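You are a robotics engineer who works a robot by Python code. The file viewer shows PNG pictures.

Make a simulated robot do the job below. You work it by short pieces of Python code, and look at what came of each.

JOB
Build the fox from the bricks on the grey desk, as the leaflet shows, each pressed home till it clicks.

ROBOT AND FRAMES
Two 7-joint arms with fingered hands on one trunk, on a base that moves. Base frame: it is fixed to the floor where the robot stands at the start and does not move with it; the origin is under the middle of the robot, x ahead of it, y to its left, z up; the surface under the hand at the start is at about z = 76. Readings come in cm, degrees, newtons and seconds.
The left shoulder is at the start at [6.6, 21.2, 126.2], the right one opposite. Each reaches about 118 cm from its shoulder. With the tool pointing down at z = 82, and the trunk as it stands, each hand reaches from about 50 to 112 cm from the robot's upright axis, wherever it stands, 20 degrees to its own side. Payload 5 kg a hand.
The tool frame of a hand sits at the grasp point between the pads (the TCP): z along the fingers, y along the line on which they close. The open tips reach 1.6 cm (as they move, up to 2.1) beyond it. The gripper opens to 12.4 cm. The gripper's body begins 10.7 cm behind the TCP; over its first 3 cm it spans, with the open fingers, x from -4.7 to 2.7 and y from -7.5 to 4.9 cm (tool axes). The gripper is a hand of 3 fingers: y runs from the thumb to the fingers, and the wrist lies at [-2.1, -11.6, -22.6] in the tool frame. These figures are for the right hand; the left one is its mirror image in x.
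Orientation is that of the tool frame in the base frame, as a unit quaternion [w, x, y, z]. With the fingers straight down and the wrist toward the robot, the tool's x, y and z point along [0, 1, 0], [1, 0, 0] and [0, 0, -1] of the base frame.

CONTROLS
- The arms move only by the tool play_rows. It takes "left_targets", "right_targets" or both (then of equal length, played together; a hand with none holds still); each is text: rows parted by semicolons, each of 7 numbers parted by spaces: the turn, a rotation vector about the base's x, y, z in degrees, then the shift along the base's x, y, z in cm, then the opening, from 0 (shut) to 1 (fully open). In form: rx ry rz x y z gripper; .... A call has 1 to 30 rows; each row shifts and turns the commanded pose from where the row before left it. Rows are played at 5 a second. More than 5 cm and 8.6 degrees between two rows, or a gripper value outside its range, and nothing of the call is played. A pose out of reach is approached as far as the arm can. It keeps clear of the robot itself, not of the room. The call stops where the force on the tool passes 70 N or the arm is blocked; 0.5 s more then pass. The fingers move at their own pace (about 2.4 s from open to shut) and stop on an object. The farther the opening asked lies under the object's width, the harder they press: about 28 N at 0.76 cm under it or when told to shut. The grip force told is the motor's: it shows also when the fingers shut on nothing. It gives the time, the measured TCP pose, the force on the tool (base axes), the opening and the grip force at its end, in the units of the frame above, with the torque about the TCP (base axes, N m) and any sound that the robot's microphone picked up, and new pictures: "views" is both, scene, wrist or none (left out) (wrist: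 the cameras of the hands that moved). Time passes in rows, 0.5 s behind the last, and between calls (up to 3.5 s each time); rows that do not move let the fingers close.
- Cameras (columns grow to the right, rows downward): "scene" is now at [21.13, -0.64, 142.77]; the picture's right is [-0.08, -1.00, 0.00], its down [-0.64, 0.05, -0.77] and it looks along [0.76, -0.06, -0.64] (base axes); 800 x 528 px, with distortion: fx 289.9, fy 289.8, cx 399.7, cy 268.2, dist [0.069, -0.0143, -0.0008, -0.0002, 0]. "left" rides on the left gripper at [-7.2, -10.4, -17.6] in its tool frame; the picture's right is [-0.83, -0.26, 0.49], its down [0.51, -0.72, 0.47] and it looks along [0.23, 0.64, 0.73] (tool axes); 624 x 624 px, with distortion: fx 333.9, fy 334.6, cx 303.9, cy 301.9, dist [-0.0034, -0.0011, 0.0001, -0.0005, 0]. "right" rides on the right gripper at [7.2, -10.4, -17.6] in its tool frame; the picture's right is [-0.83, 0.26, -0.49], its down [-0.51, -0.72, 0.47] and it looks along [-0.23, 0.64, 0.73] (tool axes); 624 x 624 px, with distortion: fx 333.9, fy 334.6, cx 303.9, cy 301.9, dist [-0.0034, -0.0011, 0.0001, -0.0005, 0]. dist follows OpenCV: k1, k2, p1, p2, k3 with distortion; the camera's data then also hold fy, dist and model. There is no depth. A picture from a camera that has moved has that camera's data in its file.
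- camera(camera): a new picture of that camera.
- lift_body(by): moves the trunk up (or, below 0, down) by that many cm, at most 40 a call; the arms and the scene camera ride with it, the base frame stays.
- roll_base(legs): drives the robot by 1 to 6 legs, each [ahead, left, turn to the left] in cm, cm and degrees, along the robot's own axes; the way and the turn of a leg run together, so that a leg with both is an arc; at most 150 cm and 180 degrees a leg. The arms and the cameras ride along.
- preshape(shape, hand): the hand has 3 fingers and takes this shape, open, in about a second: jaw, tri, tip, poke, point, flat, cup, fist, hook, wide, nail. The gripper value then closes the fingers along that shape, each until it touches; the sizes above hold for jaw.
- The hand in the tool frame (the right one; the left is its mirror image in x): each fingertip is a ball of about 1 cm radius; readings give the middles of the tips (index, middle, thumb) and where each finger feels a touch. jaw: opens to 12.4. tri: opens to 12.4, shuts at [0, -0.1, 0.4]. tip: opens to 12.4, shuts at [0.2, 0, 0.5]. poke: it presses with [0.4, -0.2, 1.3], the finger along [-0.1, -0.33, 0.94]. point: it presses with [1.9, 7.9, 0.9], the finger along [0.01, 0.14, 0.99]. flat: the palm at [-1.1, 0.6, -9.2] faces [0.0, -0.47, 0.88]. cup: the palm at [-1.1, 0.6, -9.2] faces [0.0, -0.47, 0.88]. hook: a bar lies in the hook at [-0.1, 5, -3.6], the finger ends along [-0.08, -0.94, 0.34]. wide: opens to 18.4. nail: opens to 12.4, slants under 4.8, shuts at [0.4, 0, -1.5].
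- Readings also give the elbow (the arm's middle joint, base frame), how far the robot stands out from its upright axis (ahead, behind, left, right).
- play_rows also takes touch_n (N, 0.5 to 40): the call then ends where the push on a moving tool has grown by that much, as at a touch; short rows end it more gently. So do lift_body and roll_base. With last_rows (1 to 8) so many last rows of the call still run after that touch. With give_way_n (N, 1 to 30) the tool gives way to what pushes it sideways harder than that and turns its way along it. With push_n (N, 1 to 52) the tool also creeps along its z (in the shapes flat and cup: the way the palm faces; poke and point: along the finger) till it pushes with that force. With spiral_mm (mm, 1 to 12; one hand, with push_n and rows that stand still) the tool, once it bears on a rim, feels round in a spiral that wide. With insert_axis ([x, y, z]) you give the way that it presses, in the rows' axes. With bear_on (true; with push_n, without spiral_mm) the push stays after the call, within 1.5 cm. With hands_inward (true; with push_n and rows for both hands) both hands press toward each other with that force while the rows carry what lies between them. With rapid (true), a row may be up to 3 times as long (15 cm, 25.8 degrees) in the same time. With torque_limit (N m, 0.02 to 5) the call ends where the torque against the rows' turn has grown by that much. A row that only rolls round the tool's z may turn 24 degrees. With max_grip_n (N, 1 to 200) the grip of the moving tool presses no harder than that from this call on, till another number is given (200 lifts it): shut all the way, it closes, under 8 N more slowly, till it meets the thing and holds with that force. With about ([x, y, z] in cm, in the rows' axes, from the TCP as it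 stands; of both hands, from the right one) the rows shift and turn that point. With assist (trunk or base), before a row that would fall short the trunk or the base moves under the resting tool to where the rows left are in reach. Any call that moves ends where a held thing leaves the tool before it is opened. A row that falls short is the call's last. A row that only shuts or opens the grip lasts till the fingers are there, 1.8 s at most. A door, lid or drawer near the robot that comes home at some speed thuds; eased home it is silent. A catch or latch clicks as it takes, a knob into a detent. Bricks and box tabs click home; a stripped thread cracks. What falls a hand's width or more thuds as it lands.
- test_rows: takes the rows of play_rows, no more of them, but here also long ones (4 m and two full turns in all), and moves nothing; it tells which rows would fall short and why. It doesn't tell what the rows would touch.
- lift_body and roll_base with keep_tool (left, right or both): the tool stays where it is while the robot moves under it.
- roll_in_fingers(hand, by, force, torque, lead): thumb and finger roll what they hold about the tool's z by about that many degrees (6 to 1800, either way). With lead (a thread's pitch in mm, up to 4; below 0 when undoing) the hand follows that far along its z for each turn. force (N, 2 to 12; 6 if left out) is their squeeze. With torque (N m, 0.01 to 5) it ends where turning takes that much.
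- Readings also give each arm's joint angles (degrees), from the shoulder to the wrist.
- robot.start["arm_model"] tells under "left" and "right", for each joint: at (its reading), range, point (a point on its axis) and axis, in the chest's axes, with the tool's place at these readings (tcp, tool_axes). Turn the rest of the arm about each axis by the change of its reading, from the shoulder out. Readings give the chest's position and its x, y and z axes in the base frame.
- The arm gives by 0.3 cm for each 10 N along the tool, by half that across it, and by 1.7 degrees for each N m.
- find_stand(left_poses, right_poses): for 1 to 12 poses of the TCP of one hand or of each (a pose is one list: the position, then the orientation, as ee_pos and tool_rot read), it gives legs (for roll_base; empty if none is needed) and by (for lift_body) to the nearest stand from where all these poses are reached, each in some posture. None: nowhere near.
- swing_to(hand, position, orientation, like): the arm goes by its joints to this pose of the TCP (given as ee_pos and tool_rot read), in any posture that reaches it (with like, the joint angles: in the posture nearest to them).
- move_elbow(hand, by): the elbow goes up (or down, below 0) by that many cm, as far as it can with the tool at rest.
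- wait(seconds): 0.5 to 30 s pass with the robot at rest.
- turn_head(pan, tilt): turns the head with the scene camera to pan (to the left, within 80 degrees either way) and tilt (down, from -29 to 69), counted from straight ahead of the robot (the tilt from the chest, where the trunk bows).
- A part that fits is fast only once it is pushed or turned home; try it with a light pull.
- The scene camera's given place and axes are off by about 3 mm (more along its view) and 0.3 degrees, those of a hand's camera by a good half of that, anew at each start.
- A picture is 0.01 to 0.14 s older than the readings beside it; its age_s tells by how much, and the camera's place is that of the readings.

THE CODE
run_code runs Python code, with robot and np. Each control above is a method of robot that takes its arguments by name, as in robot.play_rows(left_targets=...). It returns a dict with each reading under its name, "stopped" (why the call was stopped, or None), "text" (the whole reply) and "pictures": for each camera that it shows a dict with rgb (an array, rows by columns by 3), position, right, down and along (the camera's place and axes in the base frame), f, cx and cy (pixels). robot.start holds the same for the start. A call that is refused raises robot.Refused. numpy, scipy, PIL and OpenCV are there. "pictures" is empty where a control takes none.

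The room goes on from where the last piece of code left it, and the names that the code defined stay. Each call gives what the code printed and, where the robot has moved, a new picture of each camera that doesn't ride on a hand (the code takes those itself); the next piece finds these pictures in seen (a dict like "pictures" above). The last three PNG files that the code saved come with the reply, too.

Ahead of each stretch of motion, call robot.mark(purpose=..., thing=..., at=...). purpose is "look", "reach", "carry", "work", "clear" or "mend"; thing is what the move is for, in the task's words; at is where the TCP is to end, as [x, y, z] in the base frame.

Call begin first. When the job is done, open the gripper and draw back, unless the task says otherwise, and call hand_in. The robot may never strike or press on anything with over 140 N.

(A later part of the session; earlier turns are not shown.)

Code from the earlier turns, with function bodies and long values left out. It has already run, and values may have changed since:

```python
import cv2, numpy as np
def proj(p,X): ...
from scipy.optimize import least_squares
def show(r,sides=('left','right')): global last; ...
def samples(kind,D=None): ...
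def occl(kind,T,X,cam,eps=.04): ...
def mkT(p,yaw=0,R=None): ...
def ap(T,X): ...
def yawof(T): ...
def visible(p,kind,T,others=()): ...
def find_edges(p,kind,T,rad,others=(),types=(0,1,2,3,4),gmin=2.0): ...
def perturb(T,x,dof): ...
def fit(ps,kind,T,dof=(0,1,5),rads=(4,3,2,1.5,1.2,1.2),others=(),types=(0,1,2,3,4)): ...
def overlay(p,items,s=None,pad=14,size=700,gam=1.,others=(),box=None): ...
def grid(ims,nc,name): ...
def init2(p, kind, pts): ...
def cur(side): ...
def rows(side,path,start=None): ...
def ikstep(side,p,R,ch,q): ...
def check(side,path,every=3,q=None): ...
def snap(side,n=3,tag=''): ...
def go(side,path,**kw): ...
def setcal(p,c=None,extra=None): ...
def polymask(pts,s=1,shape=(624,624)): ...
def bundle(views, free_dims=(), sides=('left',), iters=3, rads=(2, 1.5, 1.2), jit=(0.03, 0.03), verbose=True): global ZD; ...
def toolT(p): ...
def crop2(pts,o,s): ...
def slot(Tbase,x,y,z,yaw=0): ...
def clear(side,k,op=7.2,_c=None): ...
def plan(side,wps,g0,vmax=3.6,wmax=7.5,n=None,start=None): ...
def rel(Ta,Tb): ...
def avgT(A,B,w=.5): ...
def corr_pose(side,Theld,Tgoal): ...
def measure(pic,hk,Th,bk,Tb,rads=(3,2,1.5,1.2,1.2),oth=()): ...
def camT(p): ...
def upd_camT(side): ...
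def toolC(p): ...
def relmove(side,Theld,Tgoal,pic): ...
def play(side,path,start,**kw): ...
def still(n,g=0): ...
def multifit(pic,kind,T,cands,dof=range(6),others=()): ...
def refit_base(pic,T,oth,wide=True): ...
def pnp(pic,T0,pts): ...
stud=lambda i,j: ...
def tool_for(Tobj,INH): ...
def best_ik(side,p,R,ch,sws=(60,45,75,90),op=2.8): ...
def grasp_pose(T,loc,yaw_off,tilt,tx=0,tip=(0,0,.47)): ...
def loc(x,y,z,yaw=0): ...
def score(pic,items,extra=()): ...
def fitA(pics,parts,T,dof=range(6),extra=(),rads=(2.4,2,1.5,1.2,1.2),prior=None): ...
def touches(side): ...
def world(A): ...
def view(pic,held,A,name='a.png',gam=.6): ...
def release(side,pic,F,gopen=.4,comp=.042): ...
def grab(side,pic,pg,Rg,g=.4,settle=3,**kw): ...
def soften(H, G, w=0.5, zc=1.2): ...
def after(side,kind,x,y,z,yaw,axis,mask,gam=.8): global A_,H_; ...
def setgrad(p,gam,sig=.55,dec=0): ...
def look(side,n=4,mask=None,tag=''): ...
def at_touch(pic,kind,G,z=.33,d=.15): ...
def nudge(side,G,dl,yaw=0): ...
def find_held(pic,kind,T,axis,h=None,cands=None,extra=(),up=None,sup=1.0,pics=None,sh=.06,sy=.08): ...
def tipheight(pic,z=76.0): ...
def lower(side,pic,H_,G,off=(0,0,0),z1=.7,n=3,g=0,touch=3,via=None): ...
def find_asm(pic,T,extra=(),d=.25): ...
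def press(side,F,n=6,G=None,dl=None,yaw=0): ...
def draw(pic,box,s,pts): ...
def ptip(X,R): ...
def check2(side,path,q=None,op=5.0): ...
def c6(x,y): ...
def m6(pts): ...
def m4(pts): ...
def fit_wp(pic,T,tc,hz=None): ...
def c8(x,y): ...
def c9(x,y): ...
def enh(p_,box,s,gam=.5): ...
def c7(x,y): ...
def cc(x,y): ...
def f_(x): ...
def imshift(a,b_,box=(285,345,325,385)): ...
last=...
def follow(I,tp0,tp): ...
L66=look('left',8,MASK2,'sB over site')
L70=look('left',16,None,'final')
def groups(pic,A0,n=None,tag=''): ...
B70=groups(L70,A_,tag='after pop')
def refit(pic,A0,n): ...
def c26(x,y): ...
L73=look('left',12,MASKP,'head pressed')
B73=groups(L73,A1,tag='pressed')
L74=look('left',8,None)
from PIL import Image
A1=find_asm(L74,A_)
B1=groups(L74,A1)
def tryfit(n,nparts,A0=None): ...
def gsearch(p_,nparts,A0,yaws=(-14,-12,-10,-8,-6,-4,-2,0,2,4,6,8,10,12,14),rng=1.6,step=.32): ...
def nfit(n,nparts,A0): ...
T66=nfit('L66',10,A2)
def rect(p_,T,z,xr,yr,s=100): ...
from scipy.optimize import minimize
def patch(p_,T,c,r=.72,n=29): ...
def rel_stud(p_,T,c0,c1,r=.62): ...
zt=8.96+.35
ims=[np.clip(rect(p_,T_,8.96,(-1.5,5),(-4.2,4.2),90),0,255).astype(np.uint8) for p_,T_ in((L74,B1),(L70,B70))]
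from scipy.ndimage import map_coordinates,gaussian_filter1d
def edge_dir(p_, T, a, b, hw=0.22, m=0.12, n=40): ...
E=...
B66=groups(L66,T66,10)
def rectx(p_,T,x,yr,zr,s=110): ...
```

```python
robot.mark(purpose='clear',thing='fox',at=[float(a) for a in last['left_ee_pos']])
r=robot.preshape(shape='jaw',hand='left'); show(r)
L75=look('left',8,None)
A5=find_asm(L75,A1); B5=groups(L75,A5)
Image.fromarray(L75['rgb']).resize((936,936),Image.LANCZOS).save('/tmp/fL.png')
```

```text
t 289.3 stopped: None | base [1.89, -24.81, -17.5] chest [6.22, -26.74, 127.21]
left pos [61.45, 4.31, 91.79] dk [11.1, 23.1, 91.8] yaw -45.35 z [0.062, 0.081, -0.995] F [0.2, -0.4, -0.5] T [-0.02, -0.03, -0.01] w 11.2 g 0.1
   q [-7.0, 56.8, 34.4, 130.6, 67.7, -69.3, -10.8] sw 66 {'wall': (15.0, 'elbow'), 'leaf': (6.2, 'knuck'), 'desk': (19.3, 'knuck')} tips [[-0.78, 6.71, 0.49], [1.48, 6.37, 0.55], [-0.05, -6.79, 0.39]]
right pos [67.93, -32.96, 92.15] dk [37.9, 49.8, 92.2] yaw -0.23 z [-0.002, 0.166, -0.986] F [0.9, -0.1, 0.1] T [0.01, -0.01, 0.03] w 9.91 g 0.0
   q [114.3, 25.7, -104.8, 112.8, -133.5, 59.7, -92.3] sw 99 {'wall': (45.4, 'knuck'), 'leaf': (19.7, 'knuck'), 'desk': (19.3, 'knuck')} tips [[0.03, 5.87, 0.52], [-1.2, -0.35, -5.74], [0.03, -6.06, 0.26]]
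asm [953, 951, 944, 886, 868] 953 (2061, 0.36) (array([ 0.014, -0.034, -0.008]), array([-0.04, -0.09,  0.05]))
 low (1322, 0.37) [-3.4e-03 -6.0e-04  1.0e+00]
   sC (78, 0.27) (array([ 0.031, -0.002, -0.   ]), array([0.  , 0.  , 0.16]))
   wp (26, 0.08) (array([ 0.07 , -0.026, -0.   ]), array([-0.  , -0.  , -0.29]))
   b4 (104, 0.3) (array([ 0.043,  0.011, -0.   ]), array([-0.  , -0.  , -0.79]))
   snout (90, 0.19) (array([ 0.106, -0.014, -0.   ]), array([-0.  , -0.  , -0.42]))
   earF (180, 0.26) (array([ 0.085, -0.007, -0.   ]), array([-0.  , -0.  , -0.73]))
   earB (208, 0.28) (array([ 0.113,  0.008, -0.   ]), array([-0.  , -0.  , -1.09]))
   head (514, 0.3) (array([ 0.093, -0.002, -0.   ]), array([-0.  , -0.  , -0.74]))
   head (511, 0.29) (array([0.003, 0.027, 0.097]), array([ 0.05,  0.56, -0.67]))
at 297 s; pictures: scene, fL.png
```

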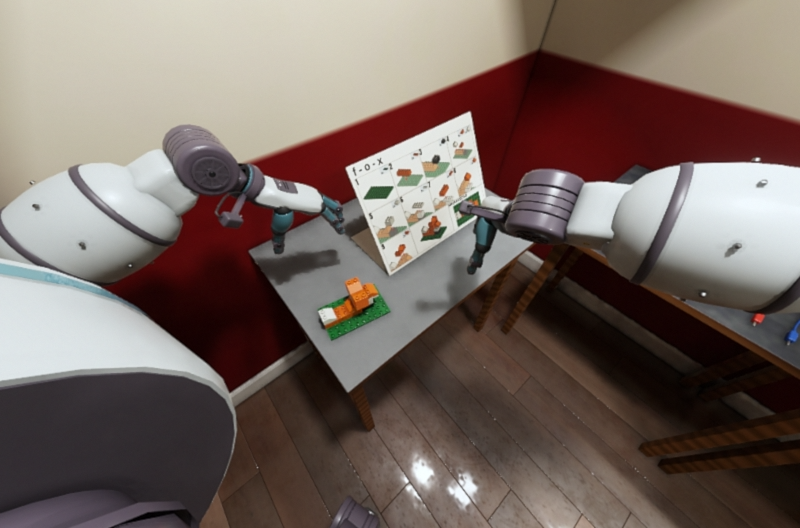

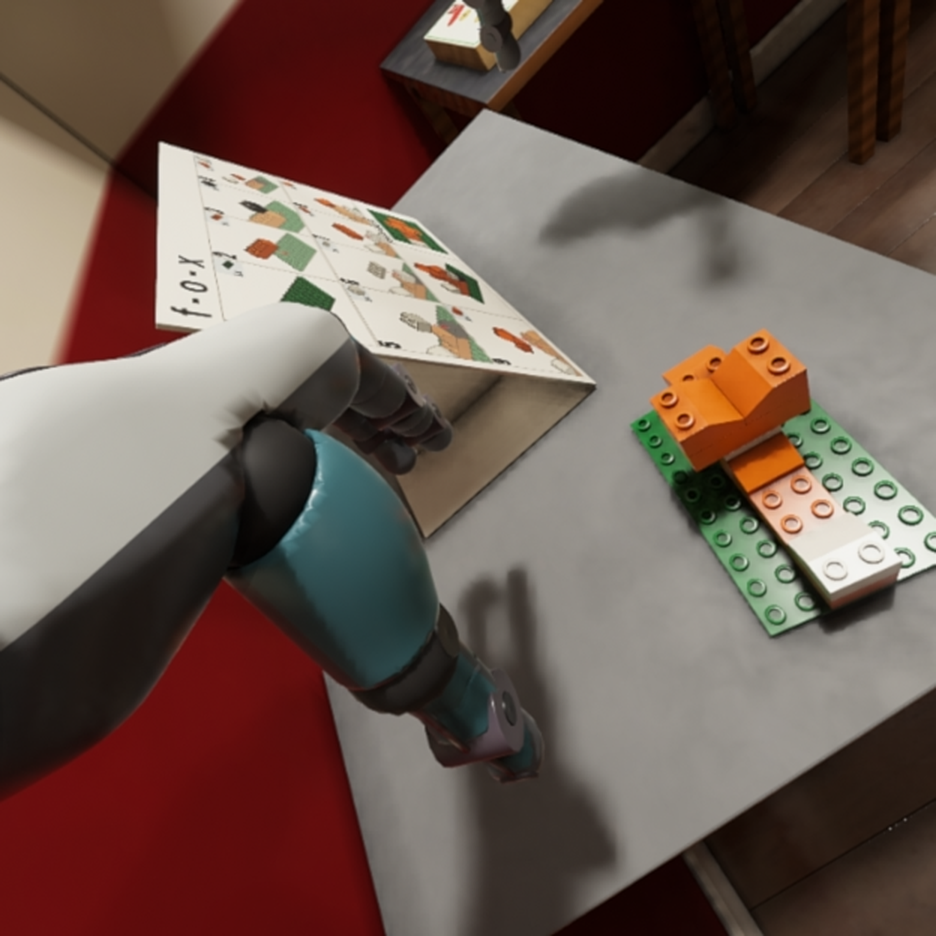

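Request:
hand_in()

```text
Handed in.
```

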